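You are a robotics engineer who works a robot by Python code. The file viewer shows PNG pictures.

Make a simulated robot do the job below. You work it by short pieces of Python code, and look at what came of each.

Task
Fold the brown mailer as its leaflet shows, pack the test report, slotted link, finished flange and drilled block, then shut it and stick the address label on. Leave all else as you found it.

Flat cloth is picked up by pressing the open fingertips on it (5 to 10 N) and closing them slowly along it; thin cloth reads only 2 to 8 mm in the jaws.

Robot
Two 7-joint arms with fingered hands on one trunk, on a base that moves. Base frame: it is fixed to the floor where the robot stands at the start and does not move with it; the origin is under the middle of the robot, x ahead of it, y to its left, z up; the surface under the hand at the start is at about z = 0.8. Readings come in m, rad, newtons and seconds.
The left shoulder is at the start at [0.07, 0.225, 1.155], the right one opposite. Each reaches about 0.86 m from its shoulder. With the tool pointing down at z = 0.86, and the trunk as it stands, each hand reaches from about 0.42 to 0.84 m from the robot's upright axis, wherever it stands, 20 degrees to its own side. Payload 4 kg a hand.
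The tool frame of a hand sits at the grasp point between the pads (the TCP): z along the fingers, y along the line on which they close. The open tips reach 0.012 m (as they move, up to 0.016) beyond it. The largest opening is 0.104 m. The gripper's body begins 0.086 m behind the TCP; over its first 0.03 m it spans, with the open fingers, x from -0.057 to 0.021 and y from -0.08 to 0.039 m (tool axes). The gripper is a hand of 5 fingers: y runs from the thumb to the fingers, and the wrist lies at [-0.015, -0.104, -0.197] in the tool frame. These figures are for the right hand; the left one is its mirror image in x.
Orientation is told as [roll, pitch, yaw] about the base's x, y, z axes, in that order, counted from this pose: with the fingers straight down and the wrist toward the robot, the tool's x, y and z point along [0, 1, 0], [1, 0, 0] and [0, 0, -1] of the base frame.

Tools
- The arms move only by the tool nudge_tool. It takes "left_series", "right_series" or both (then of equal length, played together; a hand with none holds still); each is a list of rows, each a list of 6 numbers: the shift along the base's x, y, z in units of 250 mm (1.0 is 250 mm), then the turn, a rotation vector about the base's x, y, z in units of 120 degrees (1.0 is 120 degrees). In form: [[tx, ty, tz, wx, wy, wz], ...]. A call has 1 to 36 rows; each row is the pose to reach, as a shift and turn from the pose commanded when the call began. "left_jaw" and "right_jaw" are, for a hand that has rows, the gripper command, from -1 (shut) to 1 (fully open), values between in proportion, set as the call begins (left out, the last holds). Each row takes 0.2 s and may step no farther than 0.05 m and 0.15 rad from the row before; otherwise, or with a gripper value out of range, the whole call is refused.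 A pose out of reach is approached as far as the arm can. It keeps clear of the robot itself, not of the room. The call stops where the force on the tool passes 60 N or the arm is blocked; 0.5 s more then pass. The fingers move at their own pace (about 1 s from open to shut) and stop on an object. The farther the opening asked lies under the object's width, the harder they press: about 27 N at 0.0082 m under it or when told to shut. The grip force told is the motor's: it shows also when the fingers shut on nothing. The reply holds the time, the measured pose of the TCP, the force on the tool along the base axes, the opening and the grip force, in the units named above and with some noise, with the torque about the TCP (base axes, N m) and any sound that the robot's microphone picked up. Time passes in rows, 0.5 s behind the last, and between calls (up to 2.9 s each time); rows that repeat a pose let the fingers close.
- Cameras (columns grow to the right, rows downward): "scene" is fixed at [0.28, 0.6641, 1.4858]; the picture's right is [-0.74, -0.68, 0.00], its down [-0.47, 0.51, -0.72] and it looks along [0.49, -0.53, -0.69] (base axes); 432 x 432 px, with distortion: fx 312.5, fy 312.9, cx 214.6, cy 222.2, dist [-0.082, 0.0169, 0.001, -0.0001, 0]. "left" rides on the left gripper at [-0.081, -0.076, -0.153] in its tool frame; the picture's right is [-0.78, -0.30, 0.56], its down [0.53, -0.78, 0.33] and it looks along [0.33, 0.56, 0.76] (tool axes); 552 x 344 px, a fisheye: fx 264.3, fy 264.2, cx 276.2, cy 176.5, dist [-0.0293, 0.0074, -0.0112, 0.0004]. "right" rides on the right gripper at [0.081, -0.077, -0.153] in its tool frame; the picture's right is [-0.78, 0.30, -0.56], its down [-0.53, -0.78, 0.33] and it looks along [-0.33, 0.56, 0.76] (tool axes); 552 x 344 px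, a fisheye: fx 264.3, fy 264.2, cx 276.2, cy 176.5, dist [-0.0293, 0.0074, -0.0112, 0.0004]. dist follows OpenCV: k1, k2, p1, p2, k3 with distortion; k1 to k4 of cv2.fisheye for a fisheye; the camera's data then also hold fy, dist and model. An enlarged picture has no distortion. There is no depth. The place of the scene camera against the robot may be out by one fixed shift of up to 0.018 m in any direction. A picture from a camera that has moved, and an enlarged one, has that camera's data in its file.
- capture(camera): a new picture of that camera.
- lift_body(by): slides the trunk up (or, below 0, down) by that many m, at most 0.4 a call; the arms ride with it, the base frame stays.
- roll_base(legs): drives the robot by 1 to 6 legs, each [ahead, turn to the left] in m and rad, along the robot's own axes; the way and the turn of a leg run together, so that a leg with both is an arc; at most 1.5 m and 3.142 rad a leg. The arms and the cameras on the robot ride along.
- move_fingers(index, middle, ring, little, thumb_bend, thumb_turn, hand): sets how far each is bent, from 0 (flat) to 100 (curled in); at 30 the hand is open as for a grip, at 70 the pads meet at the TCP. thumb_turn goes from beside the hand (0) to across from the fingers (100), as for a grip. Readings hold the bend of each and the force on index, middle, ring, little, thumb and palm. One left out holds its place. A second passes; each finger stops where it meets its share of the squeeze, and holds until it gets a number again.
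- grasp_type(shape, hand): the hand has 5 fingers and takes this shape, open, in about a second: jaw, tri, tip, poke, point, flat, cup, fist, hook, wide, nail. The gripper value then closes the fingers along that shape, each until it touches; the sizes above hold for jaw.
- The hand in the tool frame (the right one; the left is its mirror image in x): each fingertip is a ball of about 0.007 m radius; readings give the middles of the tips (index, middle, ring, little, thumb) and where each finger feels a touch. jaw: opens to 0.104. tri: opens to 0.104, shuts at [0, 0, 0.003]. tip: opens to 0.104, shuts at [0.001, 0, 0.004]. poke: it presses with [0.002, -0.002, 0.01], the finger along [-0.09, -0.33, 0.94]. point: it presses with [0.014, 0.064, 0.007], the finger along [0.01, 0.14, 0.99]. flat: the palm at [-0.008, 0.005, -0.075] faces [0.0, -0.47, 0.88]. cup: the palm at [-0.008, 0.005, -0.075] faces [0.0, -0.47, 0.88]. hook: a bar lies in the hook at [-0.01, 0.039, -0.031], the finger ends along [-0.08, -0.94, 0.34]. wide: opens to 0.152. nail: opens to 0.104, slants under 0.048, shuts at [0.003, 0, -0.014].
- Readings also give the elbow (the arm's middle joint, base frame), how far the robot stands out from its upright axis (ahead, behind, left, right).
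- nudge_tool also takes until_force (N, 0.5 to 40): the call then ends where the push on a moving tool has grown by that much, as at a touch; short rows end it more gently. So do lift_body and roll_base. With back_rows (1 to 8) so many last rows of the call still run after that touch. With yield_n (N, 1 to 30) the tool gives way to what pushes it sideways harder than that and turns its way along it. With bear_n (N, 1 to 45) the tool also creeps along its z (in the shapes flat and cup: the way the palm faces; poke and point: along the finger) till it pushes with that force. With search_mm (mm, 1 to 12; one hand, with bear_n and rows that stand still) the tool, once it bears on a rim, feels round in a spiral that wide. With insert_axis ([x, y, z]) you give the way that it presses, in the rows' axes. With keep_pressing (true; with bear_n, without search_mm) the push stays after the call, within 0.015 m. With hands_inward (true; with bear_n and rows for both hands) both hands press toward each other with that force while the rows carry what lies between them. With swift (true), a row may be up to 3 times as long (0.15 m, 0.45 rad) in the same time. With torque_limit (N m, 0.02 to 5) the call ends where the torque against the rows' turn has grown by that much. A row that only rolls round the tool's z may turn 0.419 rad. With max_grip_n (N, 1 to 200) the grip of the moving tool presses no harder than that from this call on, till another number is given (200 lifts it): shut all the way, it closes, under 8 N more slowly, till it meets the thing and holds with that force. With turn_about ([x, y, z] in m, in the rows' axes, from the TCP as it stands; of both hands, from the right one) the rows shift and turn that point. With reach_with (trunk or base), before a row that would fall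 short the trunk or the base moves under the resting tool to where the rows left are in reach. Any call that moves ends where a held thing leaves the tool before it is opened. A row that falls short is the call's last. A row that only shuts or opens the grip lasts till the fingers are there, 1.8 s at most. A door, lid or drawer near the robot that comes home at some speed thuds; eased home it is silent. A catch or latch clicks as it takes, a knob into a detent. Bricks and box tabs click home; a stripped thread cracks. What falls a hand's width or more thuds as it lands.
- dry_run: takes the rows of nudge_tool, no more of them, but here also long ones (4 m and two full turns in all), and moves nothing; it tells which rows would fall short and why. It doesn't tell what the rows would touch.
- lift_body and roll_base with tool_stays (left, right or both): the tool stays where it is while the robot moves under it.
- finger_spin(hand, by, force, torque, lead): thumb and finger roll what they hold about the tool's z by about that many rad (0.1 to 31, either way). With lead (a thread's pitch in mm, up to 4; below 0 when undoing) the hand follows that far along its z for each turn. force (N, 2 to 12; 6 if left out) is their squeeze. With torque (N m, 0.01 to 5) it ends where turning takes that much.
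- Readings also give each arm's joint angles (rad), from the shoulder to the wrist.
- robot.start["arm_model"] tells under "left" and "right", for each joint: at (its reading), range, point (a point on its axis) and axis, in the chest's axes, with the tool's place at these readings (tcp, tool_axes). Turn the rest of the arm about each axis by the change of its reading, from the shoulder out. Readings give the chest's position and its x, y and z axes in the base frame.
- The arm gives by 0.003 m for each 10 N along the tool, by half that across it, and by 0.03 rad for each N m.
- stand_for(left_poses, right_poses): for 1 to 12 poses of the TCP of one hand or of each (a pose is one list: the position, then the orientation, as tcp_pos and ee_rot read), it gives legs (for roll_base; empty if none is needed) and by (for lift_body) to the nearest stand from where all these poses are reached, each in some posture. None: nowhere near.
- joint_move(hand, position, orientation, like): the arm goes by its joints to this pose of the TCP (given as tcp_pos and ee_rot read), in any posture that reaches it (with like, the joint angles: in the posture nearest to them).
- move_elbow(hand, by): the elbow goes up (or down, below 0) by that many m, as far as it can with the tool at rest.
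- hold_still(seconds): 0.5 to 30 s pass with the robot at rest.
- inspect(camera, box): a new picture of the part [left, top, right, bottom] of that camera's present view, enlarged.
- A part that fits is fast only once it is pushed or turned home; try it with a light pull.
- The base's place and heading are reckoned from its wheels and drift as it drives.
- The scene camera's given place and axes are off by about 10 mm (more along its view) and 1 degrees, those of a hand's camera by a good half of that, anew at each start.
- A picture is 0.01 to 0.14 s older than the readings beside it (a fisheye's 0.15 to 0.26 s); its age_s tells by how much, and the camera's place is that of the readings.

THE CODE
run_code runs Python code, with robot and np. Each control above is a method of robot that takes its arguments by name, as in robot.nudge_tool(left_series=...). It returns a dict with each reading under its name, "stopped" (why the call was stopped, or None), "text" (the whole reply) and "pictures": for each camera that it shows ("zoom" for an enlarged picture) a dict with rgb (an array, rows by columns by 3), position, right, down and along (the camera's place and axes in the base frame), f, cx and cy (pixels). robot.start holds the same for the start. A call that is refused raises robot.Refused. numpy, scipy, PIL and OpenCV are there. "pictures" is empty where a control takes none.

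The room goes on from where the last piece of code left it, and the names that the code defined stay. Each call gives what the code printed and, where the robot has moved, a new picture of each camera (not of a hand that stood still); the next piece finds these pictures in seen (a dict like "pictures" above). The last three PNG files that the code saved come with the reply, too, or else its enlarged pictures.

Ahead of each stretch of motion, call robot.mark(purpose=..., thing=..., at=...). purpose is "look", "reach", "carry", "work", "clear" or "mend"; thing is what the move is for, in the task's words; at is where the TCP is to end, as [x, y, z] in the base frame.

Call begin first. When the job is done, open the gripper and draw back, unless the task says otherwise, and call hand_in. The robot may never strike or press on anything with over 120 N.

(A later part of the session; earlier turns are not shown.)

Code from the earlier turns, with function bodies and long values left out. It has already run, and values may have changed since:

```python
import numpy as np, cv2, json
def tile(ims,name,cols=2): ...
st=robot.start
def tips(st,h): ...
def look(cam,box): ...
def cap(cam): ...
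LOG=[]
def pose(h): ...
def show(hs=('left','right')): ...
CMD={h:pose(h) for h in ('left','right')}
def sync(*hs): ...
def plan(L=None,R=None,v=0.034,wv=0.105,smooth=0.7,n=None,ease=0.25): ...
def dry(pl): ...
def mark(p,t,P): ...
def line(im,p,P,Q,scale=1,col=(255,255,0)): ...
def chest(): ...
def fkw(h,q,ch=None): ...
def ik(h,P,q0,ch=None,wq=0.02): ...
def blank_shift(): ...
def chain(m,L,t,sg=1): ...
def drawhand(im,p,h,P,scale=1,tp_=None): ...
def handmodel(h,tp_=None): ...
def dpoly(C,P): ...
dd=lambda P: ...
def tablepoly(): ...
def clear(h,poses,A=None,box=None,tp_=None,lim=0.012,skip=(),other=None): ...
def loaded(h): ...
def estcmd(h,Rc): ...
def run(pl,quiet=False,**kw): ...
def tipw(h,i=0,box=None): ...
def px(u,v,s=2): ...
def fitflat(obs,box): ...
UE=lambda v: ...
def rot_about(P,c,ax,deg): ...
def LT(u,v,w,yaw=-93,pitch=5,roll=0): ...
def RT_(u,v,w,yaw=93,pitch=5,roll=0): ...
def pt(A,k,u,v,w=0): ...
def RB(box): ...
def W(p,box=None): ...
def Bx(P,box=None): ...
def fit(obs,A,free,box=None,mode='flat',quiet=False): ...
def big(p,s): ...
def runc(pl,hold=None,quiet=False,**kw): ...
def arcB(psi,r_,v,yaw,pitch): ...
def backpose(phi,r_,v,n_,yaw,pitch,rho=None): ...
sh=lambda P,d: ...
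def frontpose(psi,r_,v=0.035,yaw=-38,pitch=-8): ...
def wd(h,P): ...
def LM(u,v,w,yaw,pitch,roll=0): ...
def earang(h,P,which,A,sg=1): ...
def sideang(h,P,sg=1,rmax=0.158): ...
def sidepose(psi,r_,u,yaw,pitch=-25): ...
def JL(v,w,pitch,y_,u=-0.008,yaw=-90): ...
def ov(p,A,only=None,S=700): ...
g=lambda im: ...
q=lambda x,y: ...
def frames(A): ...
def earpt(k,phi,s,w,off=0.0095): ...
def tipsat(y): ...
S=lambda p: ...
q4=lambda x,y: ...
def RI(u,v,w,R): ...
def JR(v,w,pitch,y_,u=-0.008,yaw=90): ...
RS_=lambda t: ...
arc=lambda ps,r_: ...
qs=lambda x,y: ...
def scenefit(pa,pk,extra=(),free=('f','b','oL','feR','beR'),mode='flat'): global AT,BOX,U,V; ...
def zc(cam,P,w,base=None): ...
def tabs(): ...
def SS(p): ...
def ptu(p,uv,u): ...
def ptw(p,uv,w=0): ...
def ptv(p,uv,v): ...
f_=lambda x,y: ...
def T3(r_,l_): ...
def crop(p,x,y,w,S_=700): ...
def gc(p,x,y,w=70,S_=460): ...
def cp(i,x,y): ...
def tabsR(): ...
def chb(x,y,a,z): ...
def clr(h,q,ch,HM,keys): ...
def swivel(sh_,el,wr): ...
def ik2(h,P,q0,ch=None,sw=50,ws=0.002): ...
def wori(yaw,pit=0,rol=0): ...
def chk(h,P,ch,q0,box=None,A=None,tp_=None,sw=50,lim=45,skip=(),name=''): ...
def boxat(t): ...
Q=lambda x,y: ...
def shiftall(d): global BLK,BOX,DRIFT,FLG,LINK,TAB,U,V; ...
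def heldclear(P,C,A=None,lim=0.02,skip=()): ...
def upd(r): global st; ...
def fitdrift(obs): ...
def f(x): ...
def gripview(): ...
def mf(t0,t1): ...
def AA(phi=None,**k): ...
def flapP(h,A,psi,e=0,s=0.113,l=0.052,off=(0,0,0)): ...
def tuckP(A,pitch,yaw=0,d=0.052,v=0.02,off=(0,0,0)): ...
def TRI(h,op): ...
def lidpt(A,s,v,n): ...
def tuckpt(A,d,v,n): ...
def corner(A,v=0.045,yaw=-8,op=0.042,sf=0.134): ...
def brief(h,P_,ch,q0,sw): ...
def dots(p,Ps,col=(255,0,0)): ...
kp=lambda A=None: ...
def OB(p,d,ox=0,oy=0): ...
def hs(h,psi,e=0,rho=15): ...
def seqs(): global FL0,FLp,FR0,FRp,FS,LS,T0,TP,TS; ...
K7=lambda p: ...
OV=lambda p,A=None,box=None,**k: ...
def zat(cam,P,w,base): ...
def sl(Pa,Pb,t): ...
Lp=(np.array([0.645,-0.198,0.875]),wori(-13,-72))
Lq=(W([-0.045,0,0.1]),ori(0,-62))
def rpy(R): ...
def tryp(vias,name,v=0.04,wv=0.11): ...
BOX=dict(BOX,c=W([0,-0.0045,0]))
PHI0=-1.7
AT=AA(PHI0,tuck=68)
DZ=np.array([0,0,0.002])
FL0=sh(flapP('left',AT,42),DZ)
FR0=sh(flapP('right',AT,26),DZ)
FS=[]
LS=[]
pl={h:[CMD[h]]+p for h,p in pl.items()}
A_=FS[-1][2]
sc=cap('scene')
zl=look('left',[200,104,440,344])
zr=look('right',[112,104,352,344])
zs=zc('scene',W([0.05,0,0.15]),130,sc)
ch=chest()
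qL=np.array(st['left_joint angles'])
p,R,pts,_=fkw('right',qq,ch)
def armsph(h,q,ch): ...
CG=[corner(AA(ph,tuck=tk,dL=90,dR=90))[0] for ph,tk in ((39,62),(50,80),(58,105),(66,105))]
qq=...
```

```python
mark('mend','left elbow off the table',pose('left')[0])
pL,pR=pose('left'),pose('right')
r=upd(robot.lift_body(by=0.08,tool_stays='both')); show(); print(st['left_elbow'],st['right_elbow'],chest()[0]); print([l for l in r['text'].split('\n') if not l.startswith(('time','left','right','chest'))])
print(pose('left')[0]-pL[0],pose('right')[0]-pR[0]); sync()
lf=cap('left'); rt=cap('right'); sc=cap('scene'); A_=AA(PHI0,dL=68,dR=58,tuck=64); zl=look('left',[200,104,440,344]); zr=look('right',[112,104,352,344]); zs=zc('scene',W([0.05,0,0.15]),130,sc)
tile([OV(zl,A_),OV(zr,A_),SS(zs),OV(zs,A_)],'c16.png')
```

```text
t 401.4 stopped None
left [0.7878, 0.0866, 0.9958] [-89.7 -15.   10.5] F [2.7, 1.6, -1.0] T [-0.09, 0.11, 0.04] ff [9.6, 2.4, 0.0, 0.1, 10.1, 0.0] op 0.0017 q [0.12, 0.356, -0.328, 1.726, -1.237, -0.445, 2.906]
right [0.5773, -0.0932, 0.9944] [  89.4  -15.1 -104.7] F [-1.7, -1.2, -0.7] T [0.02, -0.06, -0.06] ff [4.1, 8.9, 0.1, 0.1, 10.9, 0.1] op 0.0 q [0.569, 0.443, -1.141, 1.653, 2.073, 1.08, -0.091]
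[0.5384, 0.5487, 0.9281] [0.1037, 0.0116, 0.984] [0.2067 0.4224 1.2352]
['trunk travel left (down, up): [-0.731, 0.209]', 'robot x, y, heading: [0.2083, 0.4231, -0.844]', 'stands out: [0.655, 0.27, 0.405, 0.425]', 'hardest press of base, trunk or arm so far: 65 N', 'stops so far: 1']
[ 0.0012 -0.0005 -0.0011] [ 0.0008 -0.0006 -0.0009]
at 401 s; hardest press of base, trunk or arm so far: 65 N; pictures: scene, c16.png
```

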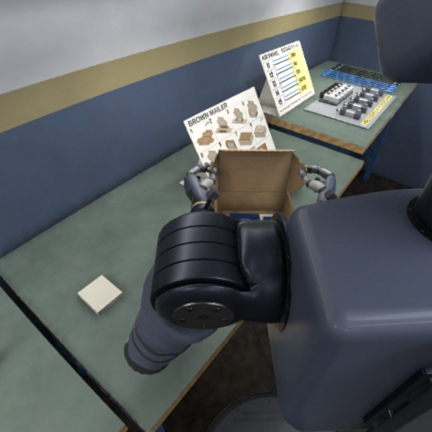

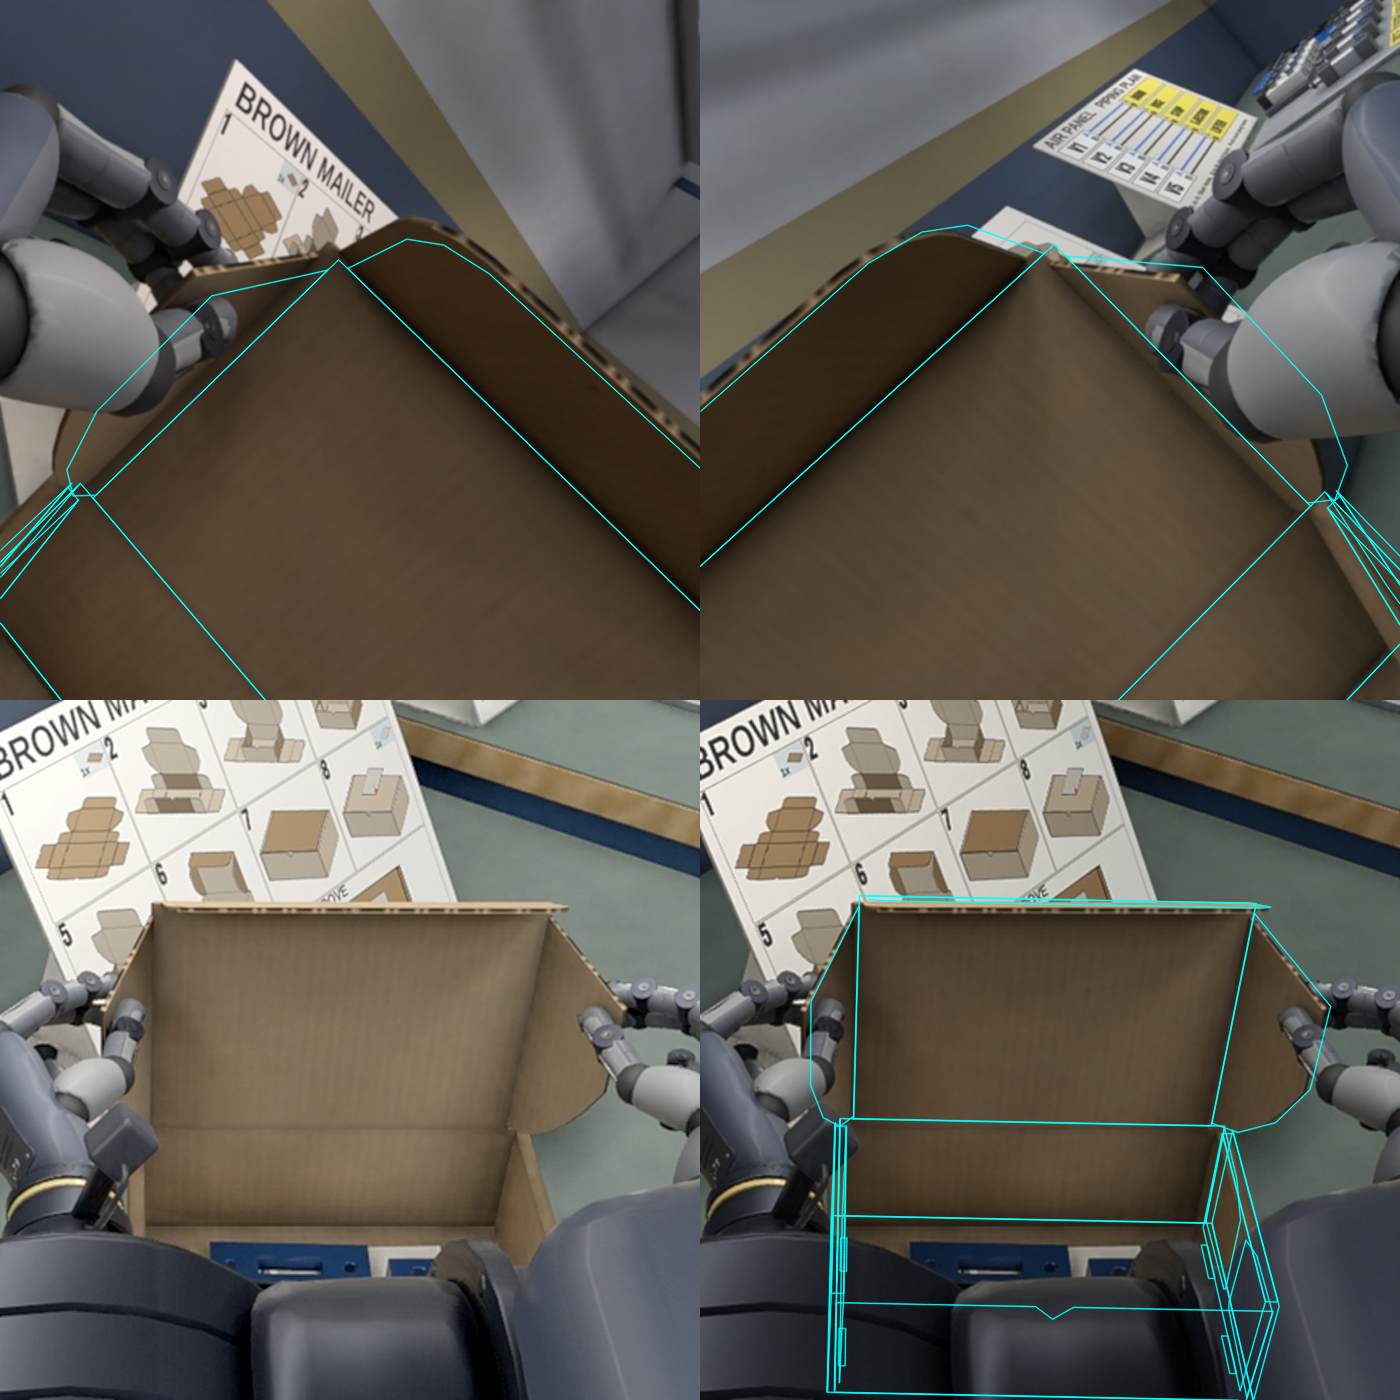

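```python
BOX=dict(BOX,c=W([0,0.0025,0]))
def flapstate(A=None):
    A=A or AT
    for h,sg in (('left',1),('right',-1)):
        T=tips(st,h); pc=(T[4]+(T[0]+T[1])/2)/2; loc=np.linalg.inv(frames(A)['lid'])@np.r_[Bx(pc),1]
        e=np.array([sg*loc[1]-0.1125,loc[2]]); print(h,'box',Bx(pc).round(4),'s',round(loc[0]-0.157,4),'l',np.linalg.norm(e).round(4),'ang',np.degrees(np.arctan2(e[1],e[0])).round(1),'F',(RB(BOX).T@np.array(st[h+'_ft_force'])).round(1),'el',st[h+'_elbow'])
flapstate()
AT=AA(PHI0,tuck=64)
FS2=[]
for t in np.linspace(0,1,6)[1:]:
    A=AA(PHI0,dL=62+(102-62)*t,dR=58+(102-58)*t); FS2.append((sh(flapP('left',A,60+10*t),DZ),sh(flapP('right',A,55+15*t),DZ),A))
LS=[]
for t in np.linspace(0,1,6)[1:]:
    A=AA(PHI0+(39-PHI0)*t,dL=102,dR=102); LS.append((sh(flapP('left',A,70,12*t),DZ),sh(flapP('right',A,70,12*t),DZ),A))
pl=plan(L=[f[0] for f in FS2],R=[f[1] for f in FS2],n=7,smooth=0.3,ease=0.5)
dry({'left':pl['left']+[f[0] for f in LS],'right':pl['right']+[f[1] for f in LS]})
ch=chest(); qq=np.array(st['left_joint angles'])
for nm,P in [('F',FS2[-1][0]),('L',LS[-1][0])]: qq=chk('left',P,ch,qq,sw=15,tp_=TRI('left',0.002),name=nm,lim=60)
qq=np.array(st['right_joint angles'])
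for nm,P in [('F',FS2[-1][1]),('L',LS[-1][1])]: qq=chk('right',P,ch,qq,sw=15,tp_=TRI('right',0.002),name=nm,lim=60)
```

```text
left box [0.0387 0.1345 0.1938] s 0.1155 l 0.0535 ang 65.7 F [ 0.5  3.1 -1. ] el [0.5384, 0.5487, 0.9281]
right box [ 0.0408 -0.1356  0.1928] s 0.1146 l 0.0521 ang 63.6 F [-0.2 -2.1 -0.7] el [0.1037, 0.0116, 0.984]
DRY every row is in reach
left fingertips at the last pose, as now bent (base frame): [[0.723, 0.111, 0.948], [0.722, 0.117, 0.931], [0.696, 0.182, 0.928], [0.696, 0.188, 0.917], [0.71, 0.11, 0.936]]
right fingertips at the last pose, as now bent (base frame): [[0.563, -0.023, 0.947], [0.56, -0.021, 0.931], [0.5, 0.017, 0.926], [0.492, 0.018, 0.916], [0.567, -0.009, 0.936]]
F err 0.0 0.0 d 0.449 sw 15 el [0.5  0.51 0.91] [ 0.12  0.17 -0.37  1.72 -1.37 -0.64  2.82] {'table': (38, 'upper')}
L err 0.0 0.0 d 0.411 sw 15 el [0.47 0.57 0.91] [-0.07  0.23 -0.39  1.88 -1.19 -0.7   2.56] {'table': (36, 'upper')}
F err 0.0 0.0 d 0.496 sw -15 el [0.17 0.14 0.93] [ 0.31  0.   -0.76  1.5   1.69  1.07 -0.3 ] {}
L err 0.0 0.0 d 0.463 sw -15 el [0.13 0.16 0.91] [ 0.19  0.08 -0.88  1.66  1.84  1.2  -0.49] {}
at 401 s; hardest press of base, trunk or arm so far: 65 N; pictures: scene
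```

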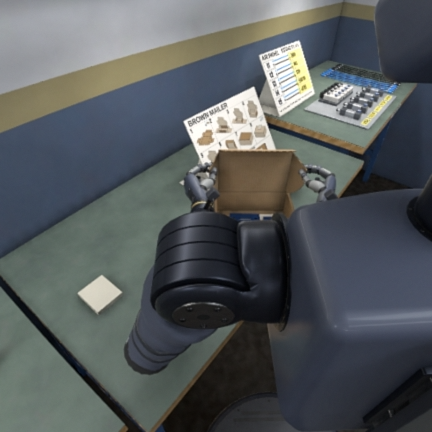

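```python
FS2=[]
for t in np.linspace(0,1,6)[1:]:
    A=AA(PHI0,dL=66+(102-66)*t,dR=64+(102-64)*t); FS2.append((sh(flapP('left',A,60+10*t),DZ),sh(flapP('right',A,55+15*t),DZ),A))
pl=plan(L=[f[0] for f in FS2],R=[f[1] for f in FS2],n=7,smooth=0.3,ease=0.5)
mark('work','dust flaps of the mailer lid',FS2[-1][1][0])
runc(pl); flapstate()
A_=AA(PHI0,dL=98,dR=98)
lf=cap('left'); rt=cap('right'); sc=cap('scene'); zl=look('left',[180,104,420,344]); zr=look('right',[132,104,372,344]); zs=zc('scene',W([0.05,0,0.15]),130,sc)
tile([SS(zl),SS(zr),SS(zs),OV(zs,A_)],'c17.png')
```

```text
left off by [0.0031 0.0048 0.0012] 0.016
right off by [-0.0037 -0.0011  0.0004] 0.02
NOTE ['hardest press of base, trunk or arm so far: 65 N', 'stops so far: 1']
t 403.3 stopped None
left [0.7622, 0.0719, 0.9962] [-90.1 -14.9  21. ] F [9.2, 7.0, -0.8] T [-0.05, 0.16, 0.43] ff [12.2, 12.7, 0.1, 0.0, 14.5, 0.0] op 0.004 q [0.112, 0.15, -0.344, 1.717, -1.381, -0.63, 2.806]
right [0.5979, -0.0664, 0.9954] [  89.9  -15.  -121.1] F [-7.0, -5.5, -2.0] T [0.04, -0.02, -0.44] ff [3.9, 22.0, 0.0, 0.0, 15.6, 0.1] op 0.0015 q [0.543, 0.168, -1.114, 1.494, 1.972, 1.381, -0.218]
left box [0.0343 0.1065 0.1947] s 0.1163 l 0.0536 ang 96.4 F [ 0.6 11.5 -0.8] el [0.4918, 0.507, 0.9113]
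right box [ 0.0334 -0.103   0.1952] s 0.1168 l 0.0549 ang 99.9 F [-0.3 -8.9 -2. ] el [0.1719, 0.064, 0.9585]
at 403 s; hardest press of base, trunk or arm so far: 65 N; pictures: scene, right, left, c17.png
```

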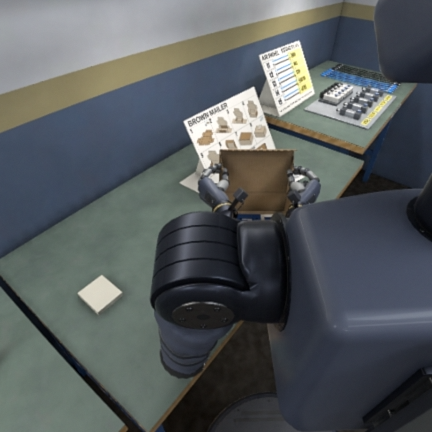

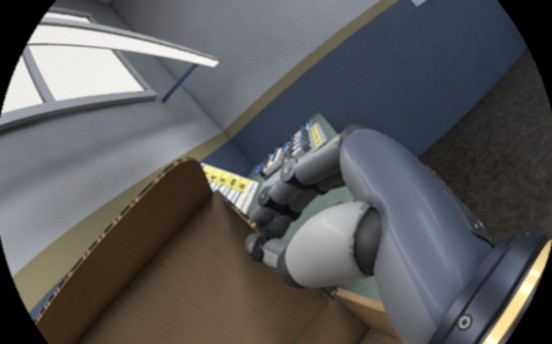

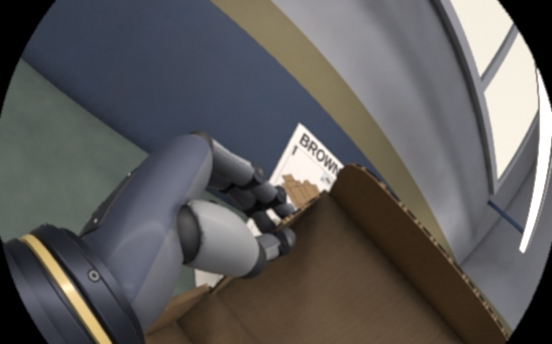

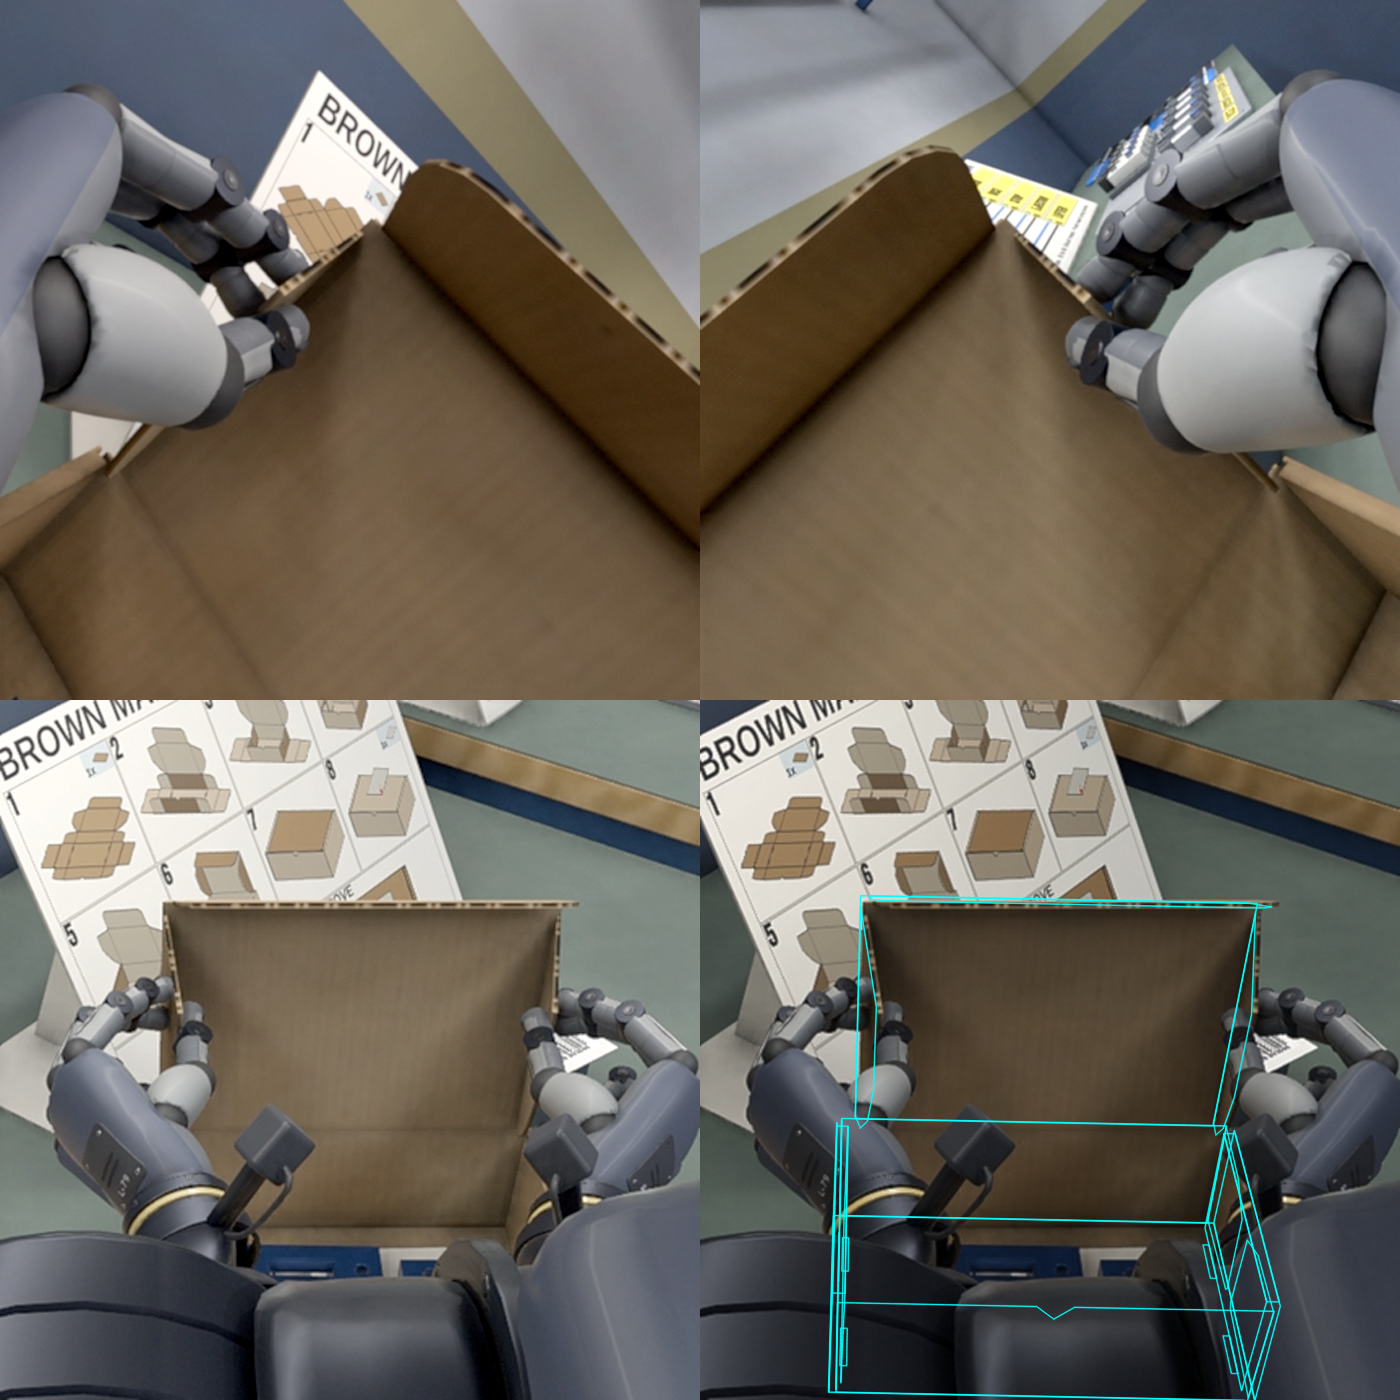

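```python
PH1=46
LS=[]
for t in np.linspace(0,1,7)[1:]:
    ph=PHI0+(PH1-PHI0)*t; df=101.5-4.5*max(0,(t-0.45)/0.55); A=AA(ph,dL=df,dR=df,b=87+2*t); A['lid']=ph-(A['b']-90)
    LS.append((sh(flapP('left',A,70+4*t,32*t,s=0.114),DZ),sh(flapP('right',A,70+4*t,32*t,s=0.114),DZ),A))
for l_,r_,A in LS: print(round(A['lid']+A['b']-90),Bx(l_[0]).round(3),clear('left',[l_],A,tp_=TRI('left',0.002),lim=0.02,skip=('dL',),other=[r_]),clear('right',[r_],A,tp_=TRI('right',0.002),lim=0.02,skip=('dR',)))
pl=plan(L=[f[0] for f in LS],R=[f[1] for f in LS],n=12,smooth=0.3,ease=0.5); dry(pl)
ch=chest(); qq=np.array(st['left_joint angles'])
for nm,P in [('L2',LS[2][0]),('L',LS[-1][0])]: qq=chk('left',P,ch,qq,sw=15,tp_=TRI('left',0.002),name=nm,lim=60)
qq=np.array(st['right_joint angles'])
for nm,P in [('L2',LS[2][1]),('L',LS[-1][1])]: qq=chk('right',P,ch,qq,sw=45,tp_=TRI('right',0.002),name=nm,lim=60)
for ph,tk in ((46,64),(48,80),(52,95),(58,103),(68,103)):
    A=AA(ph,tuck=tk,dL=90,dR=90,b=89); A['lid']=ph+1
    for op in (0.042,0.05):
        P_,p_,d_=corner(A,op=op); print(ph,tk,op,'pitch',p_,'d',round(d_,3),Bx(P_[0]).round(3),clear('left',[P_],A,tp_=TRI('left',op),lim=0.015,other=[LS[-1][1]]))
```

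```text
6 [0.017 0.103 0.187] {} {}
14 [0.003 0.103 0.178] {} {}
22 [-0.011  0.104  0.166] {} {}
30 [-0.022  0.105  0.153] {'hand': (np.float64(37.3), 'cam-cam', 0)} {}
38 [-0.032  0.106  0.139] {'tuck': (np.float64(12.8), 'thumb1', 0), 'hand': (np.float64(29.3), 'cam-cam', 0)} {'tuck': (np.float64(12.8), 'thumb1', 0)}
46 [-0.039  0.107  0.123] {'tuck': (np.float64(-2.0), 'thumb1', 0), 'hand': (np.float64(21.2), 'cam-cam', 0)} {'tuck': (np.float64(-2.0), 'thumb1', 0)}
DRY every row is in reach
left fingertips at the last pose, as now bent (base frame): [[0.724, 0.118, 0.933], [0.721, 0.13, 0.919], [0.688, 0.189, 0.94], [0.686, 0.199, 0.932], [0.706, 0.121, 0.924]]
right fingertips at the last pose, as now bent (base frame): [[0.555, -0.019, 0.932], [0.547, -0.016, 0.919], [0.493, 0.025, 0.938], [0.483, 0.029, 0.931], [0.56, -0.003, 0.924]]
L2 err 0.0 0.0 d 0.396 sw 15 el [0.48 0.54 0.91] [ 0.02  0.21 -0.4   1.94 -0.97 -0.82  2.29] {'table': (36, 'upper')}
L err 0.0 0.0 d 0.378 sw 15 el [0.48 0.55 0.91] [-0.    0.22 -0.43  2.01 -0.77 -1.05  2.  ] {'table': (37, 'upper')}
L2 err 0.0 0.0 d 0.452 sw -45 el [0.16 0.04 0.97] [ 0.59  0.23 -1.25  1.7   2.27  1.6  -0.47] {}
L err 0.0 0.0 d 0.44 sw -45 el [0.17 0.04 0.97] [ 0.6   0.23 -1.28  1.76  2.49  1.75 -0.63] {}
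46 64 0.042 pitch 4.0 d 0.035 [-0.037  0.049  0.181] {'lid': (np.float64(-0.4), 'index3', 0), 'tuck': (np.float64(0.9), 'thumb3', 0)}
46 64 0.05 pitch 0.5 d 0.043 [-0.041  0.049  0.18 ] {'lid': (np.float64(-0.4), 'index3', 0), 'tuck': (np.float64(0.5), 'thumb3', 0)}
48 80 0.042 pitch -9.5 d 0.037 [-0.041  0.049  0.172] {'lid': (np.float64(-0.3), 'index3', 0), 'tuck': (np.float64(0.9), 'thumb3', 0), 'hand': (np.float64(12.3), 'cam-cam', 0)}
48 80 0.05 pitch -13.5 d 0.046 [-0.045  0.049  0.169] {'lid': (np.float64(-0.3), 'index3', 0), 'tuck': (np.float64(0.7), 'thumb3', 0), 'hand': (np.float64(1.9), 'cam-cam', 0)}
52 95 0.042 pitch -26.0 d 0.042 [-0.046  0.049  0.157] {'lid': (np.float64(-0.3), 'index3', 0), 'tuck': (np.float64(0.7), 'thumb3', 0), 'hand': (np.float64(-8.4), 'cam-cam', 0)}
52 95 0.05 pitch -30.0 d 0.051 [-0.049  0.049  0.153] {'lid': (np.float64(-0.3), 'index3', 0), 'tuck': (np.float64(0.9), 'thumb3', 0), 'hand': (np.float64(2.0), 'cam-cam', 0)}
58 103 0.042 pitch -39.0 d 0.044 [-0.052  0.048  0.14 ] {'lid': (np.float64(-0.2), 'index3', 0), 'tuck': (np.float64(1.0), 'thumb3', 0), 'hand': (np.float64(-11.5), 'cam-wrist', 0)}
58 103 0.05 pitch -43.5 d 0.053 [-0.054  0.049  0.135] {'lid': (np.float64(-0.2), 'index3', 0), 'tuck': (np.float64(0.8), 'thumb3', 0), 'hand': (np.float64(-16.1), 'cam-wrist', 0)}
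68 103 0.042 pitch -49.5 d 0.044 [-0.061  0.048  0.115] {'f': (np.float64(8.9), 'thumb3', 0), 'lid': (np.float64(0.0), 'index3', 0), 'tuck': (np.float64(0.6), 'thumb3', 0), 'hand': (np.float64(-5.9), 'cam-wrist', 0)}
68 103 0.05 pitch -53.5 d 0.054 [-0.062  0.048  0.111] {'f': (np.float64(-0.1), 'thumb3', 0), 'lid': (np.float64(0.0), 'index3', 0), 'tuck': (np.float64(0.9), 'thumb3', 0), 'hand': (np.float64(5.8), 'cam-wrist', 0)}
at 403 s; hardest press of base, trunk or arm so far: 65 N; pictures: scene
```

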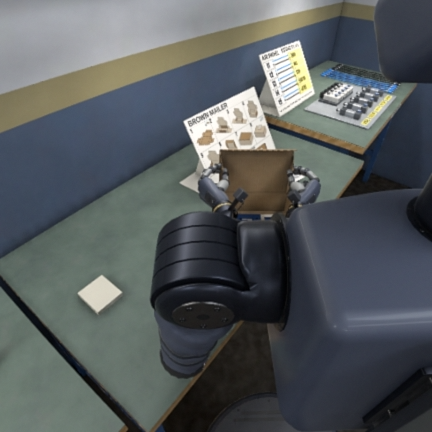

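```python
def mkLS(PH1,E,psi1=70):
    LS=[]
    for t in np.linspace(0,1,7)[1:]:
        ph=PHI0+(PH1-PHI0)*t; df=101.5-4.5*max(0,(t-0.45)/0.55); A=AA(ph,dL=df,dR=df,b=87+2*t); A['lid']=ph-(A['b']-90)
        LS.append((sh(flapP('left',A,70+(psi1-70)*t,E*t*t,s=0.115),DZ),sh(flapP('right',A,70+(psi1-70)*t,E*t*t,s=0.115),DZ),A))
    return LS
for PH1,E in ((40,0),(40,5),(40,9),(44,5),(44,10)):
    l_,r_,A=mkLS(PH1,E)[-1]; print(PH1,E,Bx(l_[0]).round(3),clear('left',[l_],A,tp_=TRI('left',0.002),lim=0.03,skip=('dL',),other=[r_]))
    chk('left',l_,ch,st['left_joint angles'],sw=12,tp_=TRI('left',0.002),lim=60)
    for ph,tk in ((PH1,64),):
        A=AA(ph,tuck=tk,dL=90,dR=90,b=89); A['lid']=ph+1
        for op in (0.042,0.05):
            P_,p_,d_=corner(A,op=op); print('   corner',op,'pitch',p_,'d',round(d_,3),Bx(P_[0]).round(3),clear('left',[P_],A,tp_=TRI('left',op),lim=0.015,other=[r_]))
```

```text
40 0 [-0.035  0.107  0.134] {'f': (np.float64(13.7), 'little2', 0), 'feL': (np.float64(13.6), 'little2', 0), 'oL': (np.float64(11.6), 'little2', 0), 'sL': (np.float64(11.6), 'little2', 0), 'iL': (np.float64(14.7), 'little2', 0)}
 err 0.004 0.05 d 0.432 sw 11 el [0.45 0.56 0.91] [-0.11  0.17 -0.34  1.79 -1.57 -0.62  2.97] {'table': (35, 'upper')}
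   corner 0.042 pitch 10.0 d 0.035 [-0.026  0.049  0.193] {'lid': (np.float64(-0.5), 'index3', 0), 'tuck': (np.float64(0.9), 'thumb3', 0)}
   corner 0.05 pitch 6.5 d 0.043 [-0.03   0.049  0.192] {'lid': (np.float64(-0.5), 'index3', 0), 'tuck': (np.float64(0.6), 'thumb3', 0)}
40 5 [-0.035  0.107  0.134] {'f': (np.float64(17.4), 'little2', 0), 'feL': (np.float64(18.1), 'little2', 0), 'oL': (np.float64(16.2), 'little2', 0), 'sL': (np.float64(16.4), 'little2', 0), 'iL': (np.float64(19.3), 'little2', 0)}
 err 0.0 0.0 d 0.427 sw 12 el [0.45 0.57 0.91] [-0.11  0.19 -0.35  1.81 -1.48 -0.63  2.88] {'table': (35, 'upper')}
   corner 0.042 pitch 10.0 d 0.035 [-0.026  0.049  0.193] {'lid': (np.float64(-0.5), 'index3', 0), 'tuck': (np.float64(0.9), 'thumb3', 0)}
   corner 0.05 pitch 6.5 d 0.043 [-0.03   0.049  0.192] {'lid': (np.float64(-0.5), 'index3', 0), 'tuck': (np.float64(0.6), 'thumb3', 0)}
40 9 [-0.035  0.107  0.134] {'f': (np.float64(20.9), 'little2', 0), 'feL': (np.float64(21.8), 'little2', 0), 'oL': (np.float64(20.1), 'little2', 0), 'sL': (np.float64(20.6), 'little2', 0), 'iL': (np.float64(23.2), 'little2', 0)}
 err 0.0 0.0 d 0.416 sw 12 el [0.45 0.57 0.91] [-0.11  0.19 -0.34  1.86 -1.32 -0.63  2.68] {'table': (35, 'upper')}
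   corner 0.042 pitch 10.0 d 0.035 [-0.026  0.049  0.193] {'lid': (np.float64(-0.5), 'index3', 0), 'tuck': (np.float64(0.9), 'thumb3', 0)}
   corner 0.05 pitch 6.5 d 0.043 [-0.03   0.049  0.192] {'lid': (np.float64(-0.5), 'index3', 0), 'tuck': (np.float64(0.6), 'thumb3', 0)}
44 5 [-0.039  0.107  0.126] {'f': (np.float64(9.9), 'little2', 0), 'tuck': (np.float64(29.8), 'thumb1', 0), 'feL': (np.float64(10.7), 'little2', 0), 'oL': (np.float64(9.0), 'little2', 0), 'sL': (np.float64(10.0), 'little2', 0), 'iL': (np.float64(13.6), 'little2', 0)}
 err 0.0 0.0 d 0.431 sw 12 el [0.45 0.57 0.91] [-0.12  0.19 -0.35  1.79 -1.52 -0.63  2.92] {'table': (36, 'upper')}
   corner 0.042 pitch 6.0 d 0.035 [-0.034  0.049  0.185] {'lid': (np.float64(-0.4), 'index3', 0), 'tuck': (np.float64(0.9), 'thumb3', 0)}
   corner 0.05 pitch 2.5 d 0.043 [-0.038  0.049  0.184] {'lid': (np.float64(-0.4), 'index3', 0), 'tuck': (np.float64(0.5), 'thumb3', 0)}
44 10 [-0.039  0.107  0.126] {'f': (np.float64(14.5), 'little2', 0), 'tuck': (np.float64(24.7), 'thumb1', 0), 'feL': (np.float64(15.4), 'little2', 0), 'oL': (np.float64(14.2), 'little2', 0), 'sL': (np.float64(15.3), 'little2', 0), 'iL': (np.float64(18.5), 'little2', 0)}
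 err 0.0 0.0 d 0.417 sw 12 el [0.45 0.57 0.91] [-0.12  0.19 -0.35  1.85 -1.32 -0.63  2.68] {'table': (36, 'upper')}
   corner 0.042 pitch 6.0 d 0.035 [-0.034  0.049  0.185] {'lid': (np.float64(-0.4), 'index3', 0), 'tuck': (np.float64(0.9), 'thumb3', 0)}
   corner 0.05 pitch 2.5 d 0.043 [-0.038  0.049  0.184] {'lid': (np.float64(-0.4), 'index3', 0), 'tuck': (np.float64(0.5), 'thumb3', 0)}
at 403 s; hardest press of base, trunk or arm so far: 65 N; pictures: none, as the robot has not moved
```

```python
LS=mkLS(42,8)
pl=plan(L=[f[0] for f in LS],R=[f[1] for f in LS],n=13,smooth=0.3,ease=0.6)
mark('work','lid of the mailer',LS[-1][1][0])
runc(pl,max_grip_n=8); A_=LS[-1][2]; flapstate(A_)
lf=cap('left'); rt=cap('right'); sc=cap('scene'); zl=look('left',[130,44,430,344]); zr=look('right',[122,44,422,344]); zs=zc('scene',W([0.02,0,0.12]),130,sc)
tile([SS(zl),SS(zr),OV(zl,A_),OV(zr,A_),SS(zs),OV(zs,A_)],'c18.png')
```

```text
left off by [0.0006 0.0028 0.0044] 0.016
NOTE ['heard: click, click', 'hardest press of base, trunk or arm so far: 65 N', 'stops so far: 1']
t 406.2 stopped None
left [0.7177, 0.1267, 0.9364] [-82.6 -15.2  18.2] F [3.1, 3.4, 4.0] T [-0.17, -0.02, 0.16] ff [9.1, 1.8, 0.0, 0.0, 6.5, 0.0] op 0.0026 q [-0.101, 0.234, -0.382, 1.843, -1.377, -0.672, 2.784]
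right [0.552, -0.0129, 0.9334] [  82.2  -14.8 -118.3] F [-2.2, -2.7, 0.9] T [-0.01, -0.14, -0.21] ff [8.3, 4.3, 0.0, 0.0, 8.4, 0.0] op 0.0001 q [0.396, 0.227, -1.192, 1.625, 1.972, 1.463, -0.281]
left box [-0.0359  0.1069  0.1341] s 0.1209 l 0.0492 ang 96.6 F [-0.6  4.6  4. ] el [0.4631, 0.5755, 0.9145]
right box [-0.0363 -0.1041  0.1318] s 0.1195 l 0.0514 ang 99.3 F [ 0.6 -3.4  0.9] el [0.1304, 0.0867, 0.9384]
at 406 s; hardest press of base, trunk or arm so far: 65 N; pictures: scene, right, left
```

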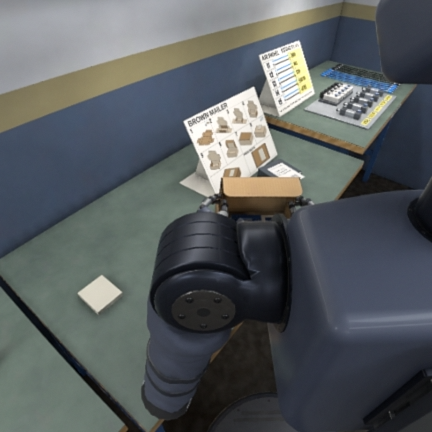

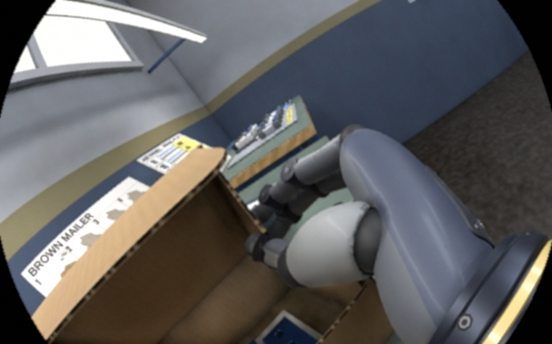

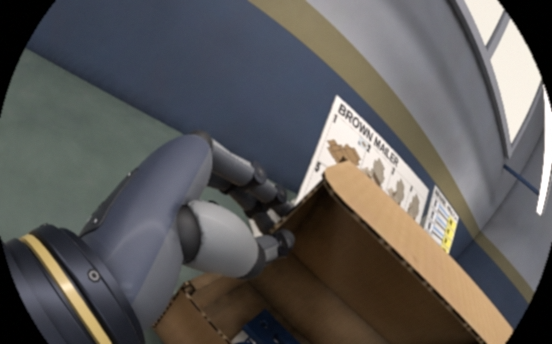

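```python
tile([SS(zl),SS(zr),OV(zl,A_),OV(zr,A_)],'c19.png')
zl2=zc('left',W([0.05,-0.115,0.075]),200,lf); zr2=zc('right',W([0.05,0.115,0.075]),200,rt)
tile([SS(zl2),SS(zr2),SS(zs),OV(zs,A_)],'c20.png')
print([ (l['time'],[x for x in l['text'].split('\n') if x.startswith('heard')]) for l in LOG if 'heard' in l['text']])
```

```text
[(210.2, ['heard: click, click']), (243.7, ['heard: click, click']), (406.2, ['heard: click, click'])]
at 406 s; hardest press of base, trunk or arm so far: 65 N; pictures: c19.png, c20.png
```

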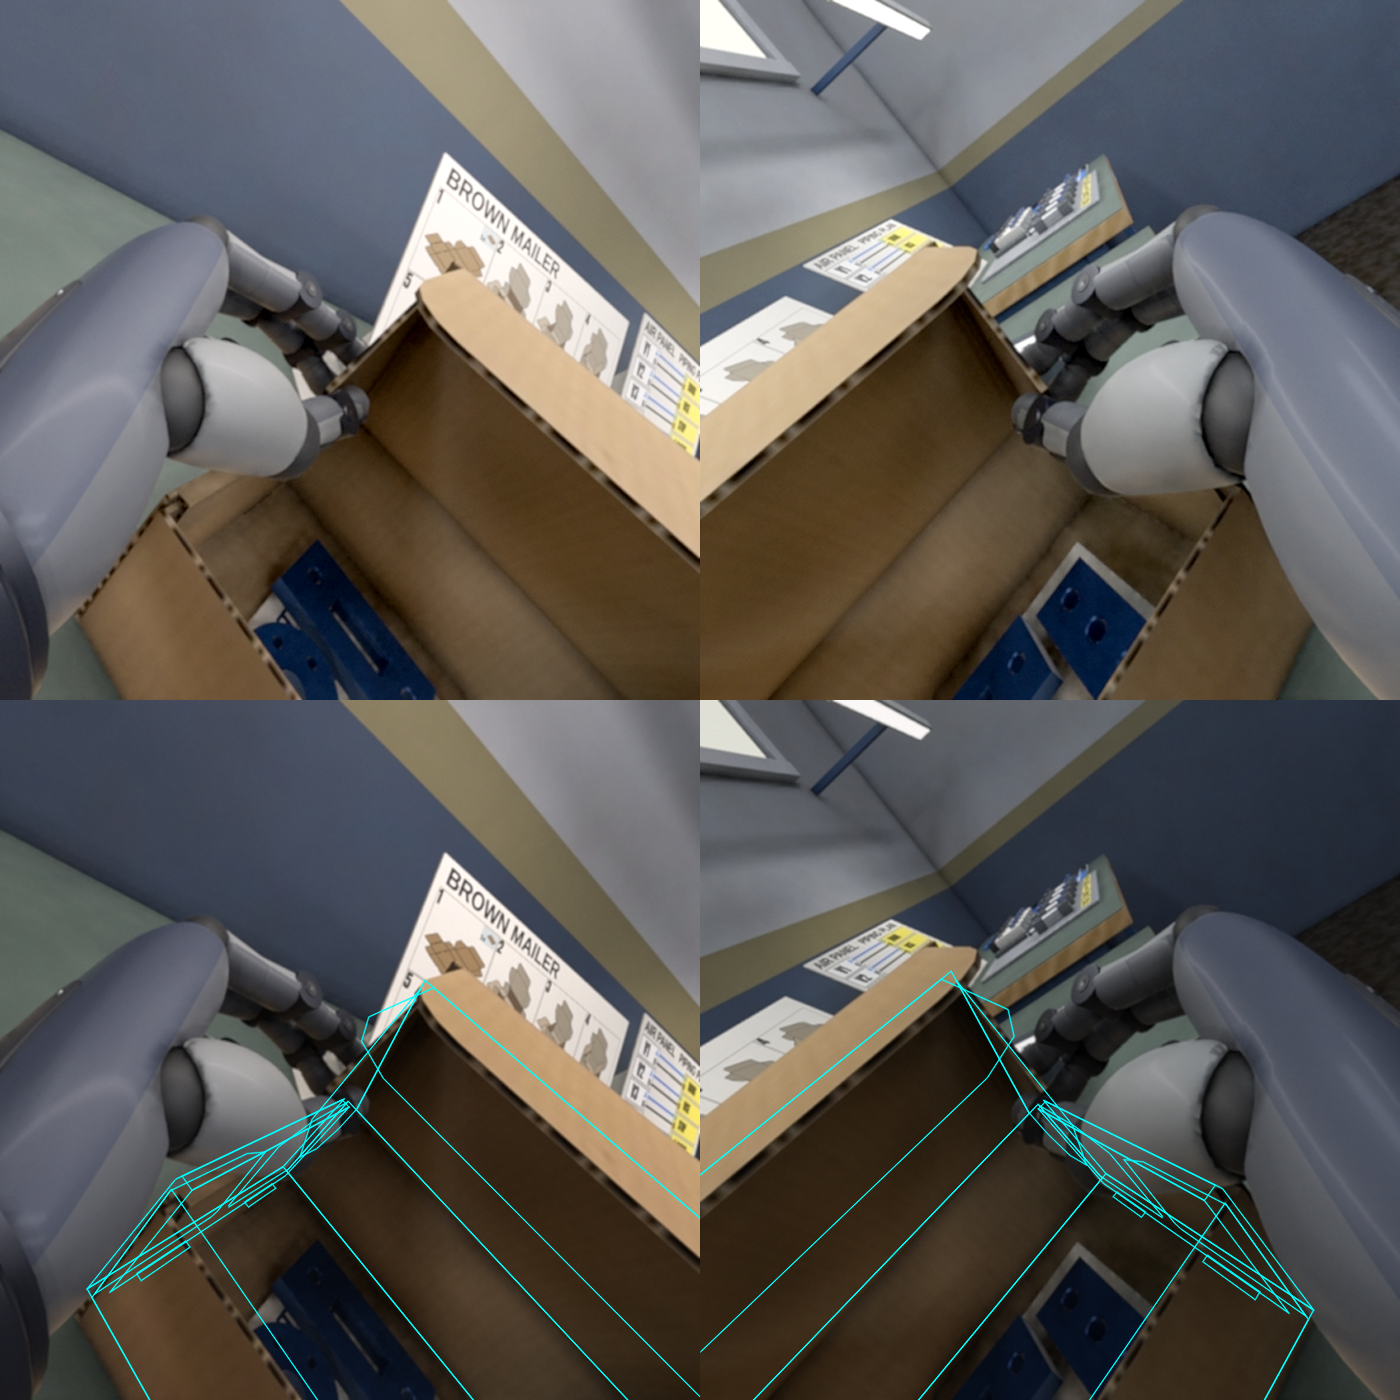

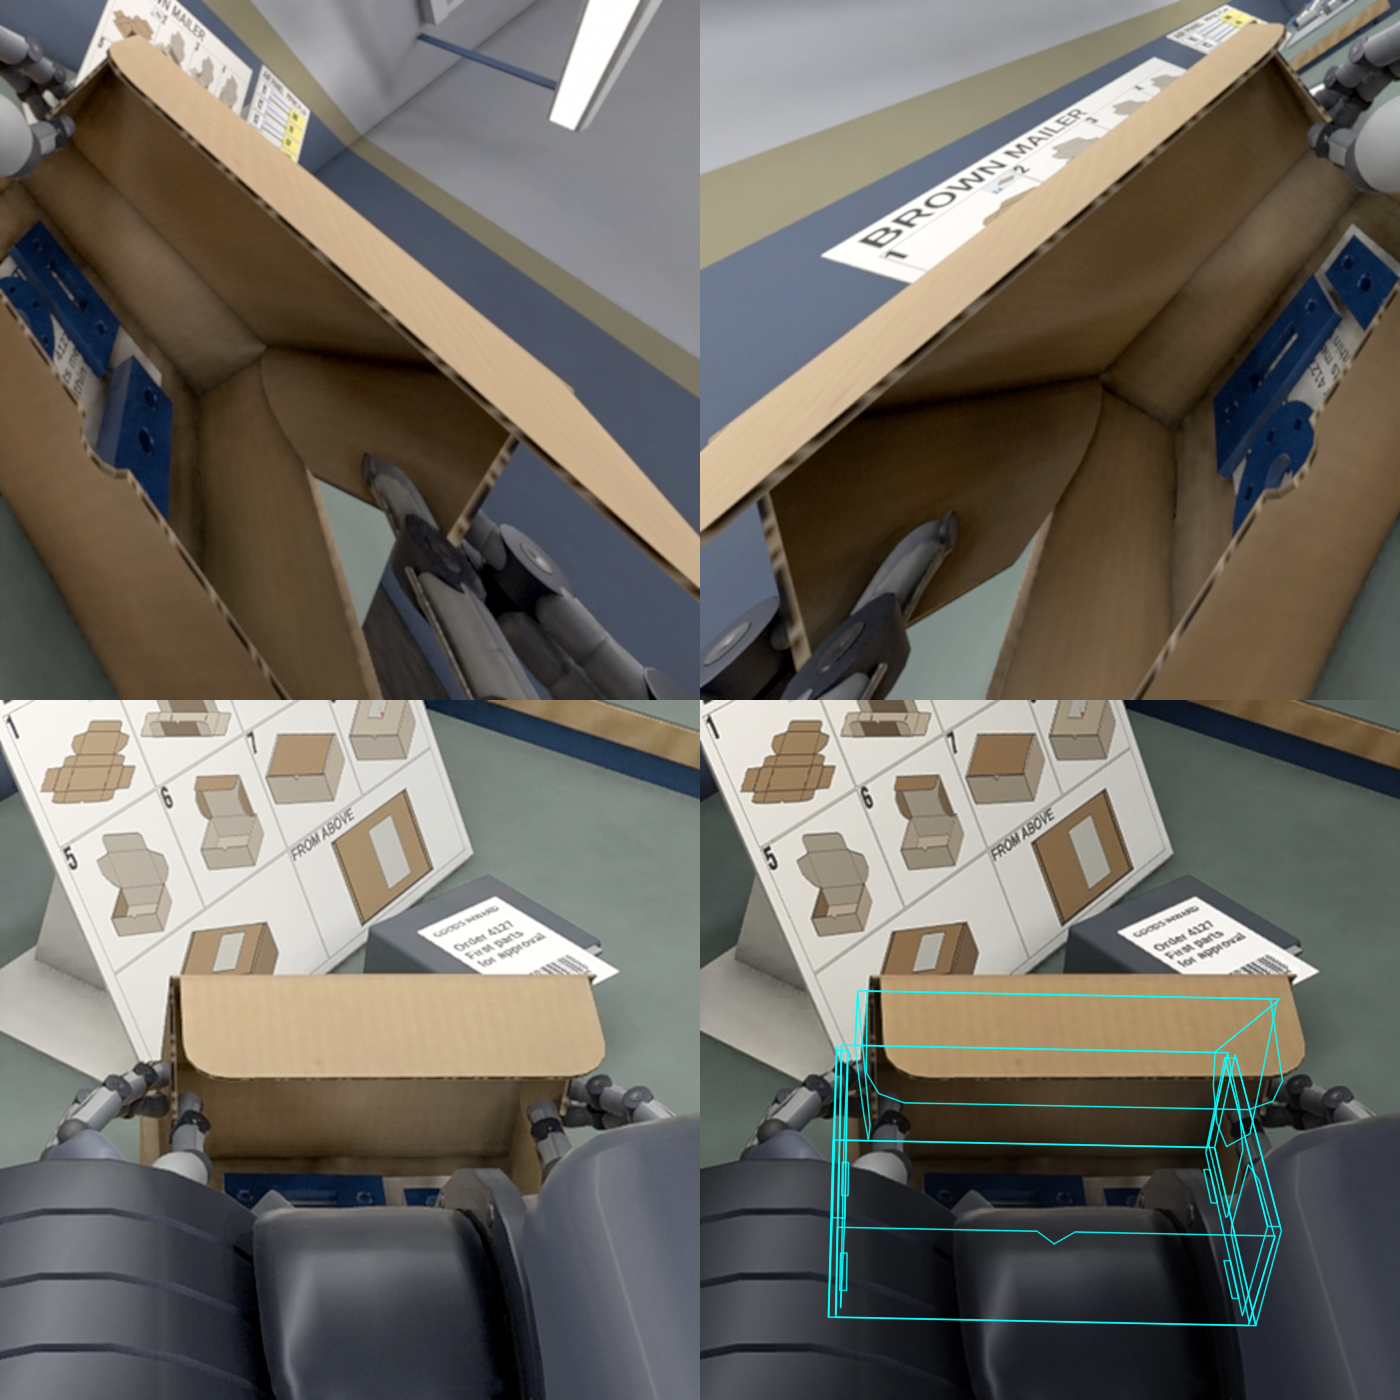

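```python
obs=[(zl2,q(265,350),'lid',.159,-.1125),(zl2,q(573,388),'lid',.3115,-.1125),(zl2,q(452,540),'dR',.2806,-.1813),(zl2,q(120,473),'f',-.147,0),
(zr2,q(402,378),'lid',.159,.1125),(zr2,q(570,493),'f',-.147,0),(zr,q(275,251),'lid',.3115,-.1125),(zl,q(163,508),'f',-.157,.121),(zl,q(80,618),'f',-.08,.121),(zr,q(534,503),'f',-.157,-.121),
(zl,q(333,388),'dL',.2806,.1813),(zr,q(347,392),'dR',.2806,-.1813),(zl,q(424,311),'tuck',.3835,.088),(zr,q(252,285),'tuck',.3835,-.088)]
A0=dict(A_,lid=34)
b1,a1=fit(obs,A0,['lid','tuck','f','b'])
b2,a2=fit(obs,A0,['lid','tuck','f','b'],mode='full')
tile([OV(zl,a1,b1),OV(zr,a1,b1),OV(zl2,a1,b1),OV(zr2,a1,b1)],'c21.png')
tile([OV(zs,a1,b1)],'c22.png',1)
```

```text
res mm [ 0.5  1.9  4.5 15.5  3.6 10.  17.9  2.1  1.8  1.5  3.3  2.1  6.8  6. ]
{'b': 92.9, 'lid': 31.4, 'dL': 97.0, 'beL': 90.0, 'f': 87.6, 'feL': 90.0, 'oL': 91.0, 'iL': 180.0, 'feR': 90.0, 'beR': 90.0, 'oR': 90.0, 'iR': 180.0, 'dR': 97.0, 'tuck': 63.8} shift [-0.0057 -0.0017  0.    ] turn 0.8 [0. 0.]
res mm [ 0.5  2.5  4.4  4.7  1.3  3.  17.5  5.4  3.   9.4  5.2  3.1  7.9  5.2]
{'b': 92.2, 'lid': 38.7, 'dL': 97.0, 'beL': 90.0, 'f': 78.1, 'feL': 90.0, 'oL': 91.0, 'iL': 180.0, 'feR': 90.0, 'beR': 90.0, 'oR': 90.0, 'iR': 180.0, 'dR': 97.0, 'tuck': 63.1} shift [-0.0147 -0.0036  0.0081] turn 1.1 [-0.3  6.7]
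at 406 s; hardest press of base, trunk or arm so far: 65 N; pictures: c21.png, c22.png
```

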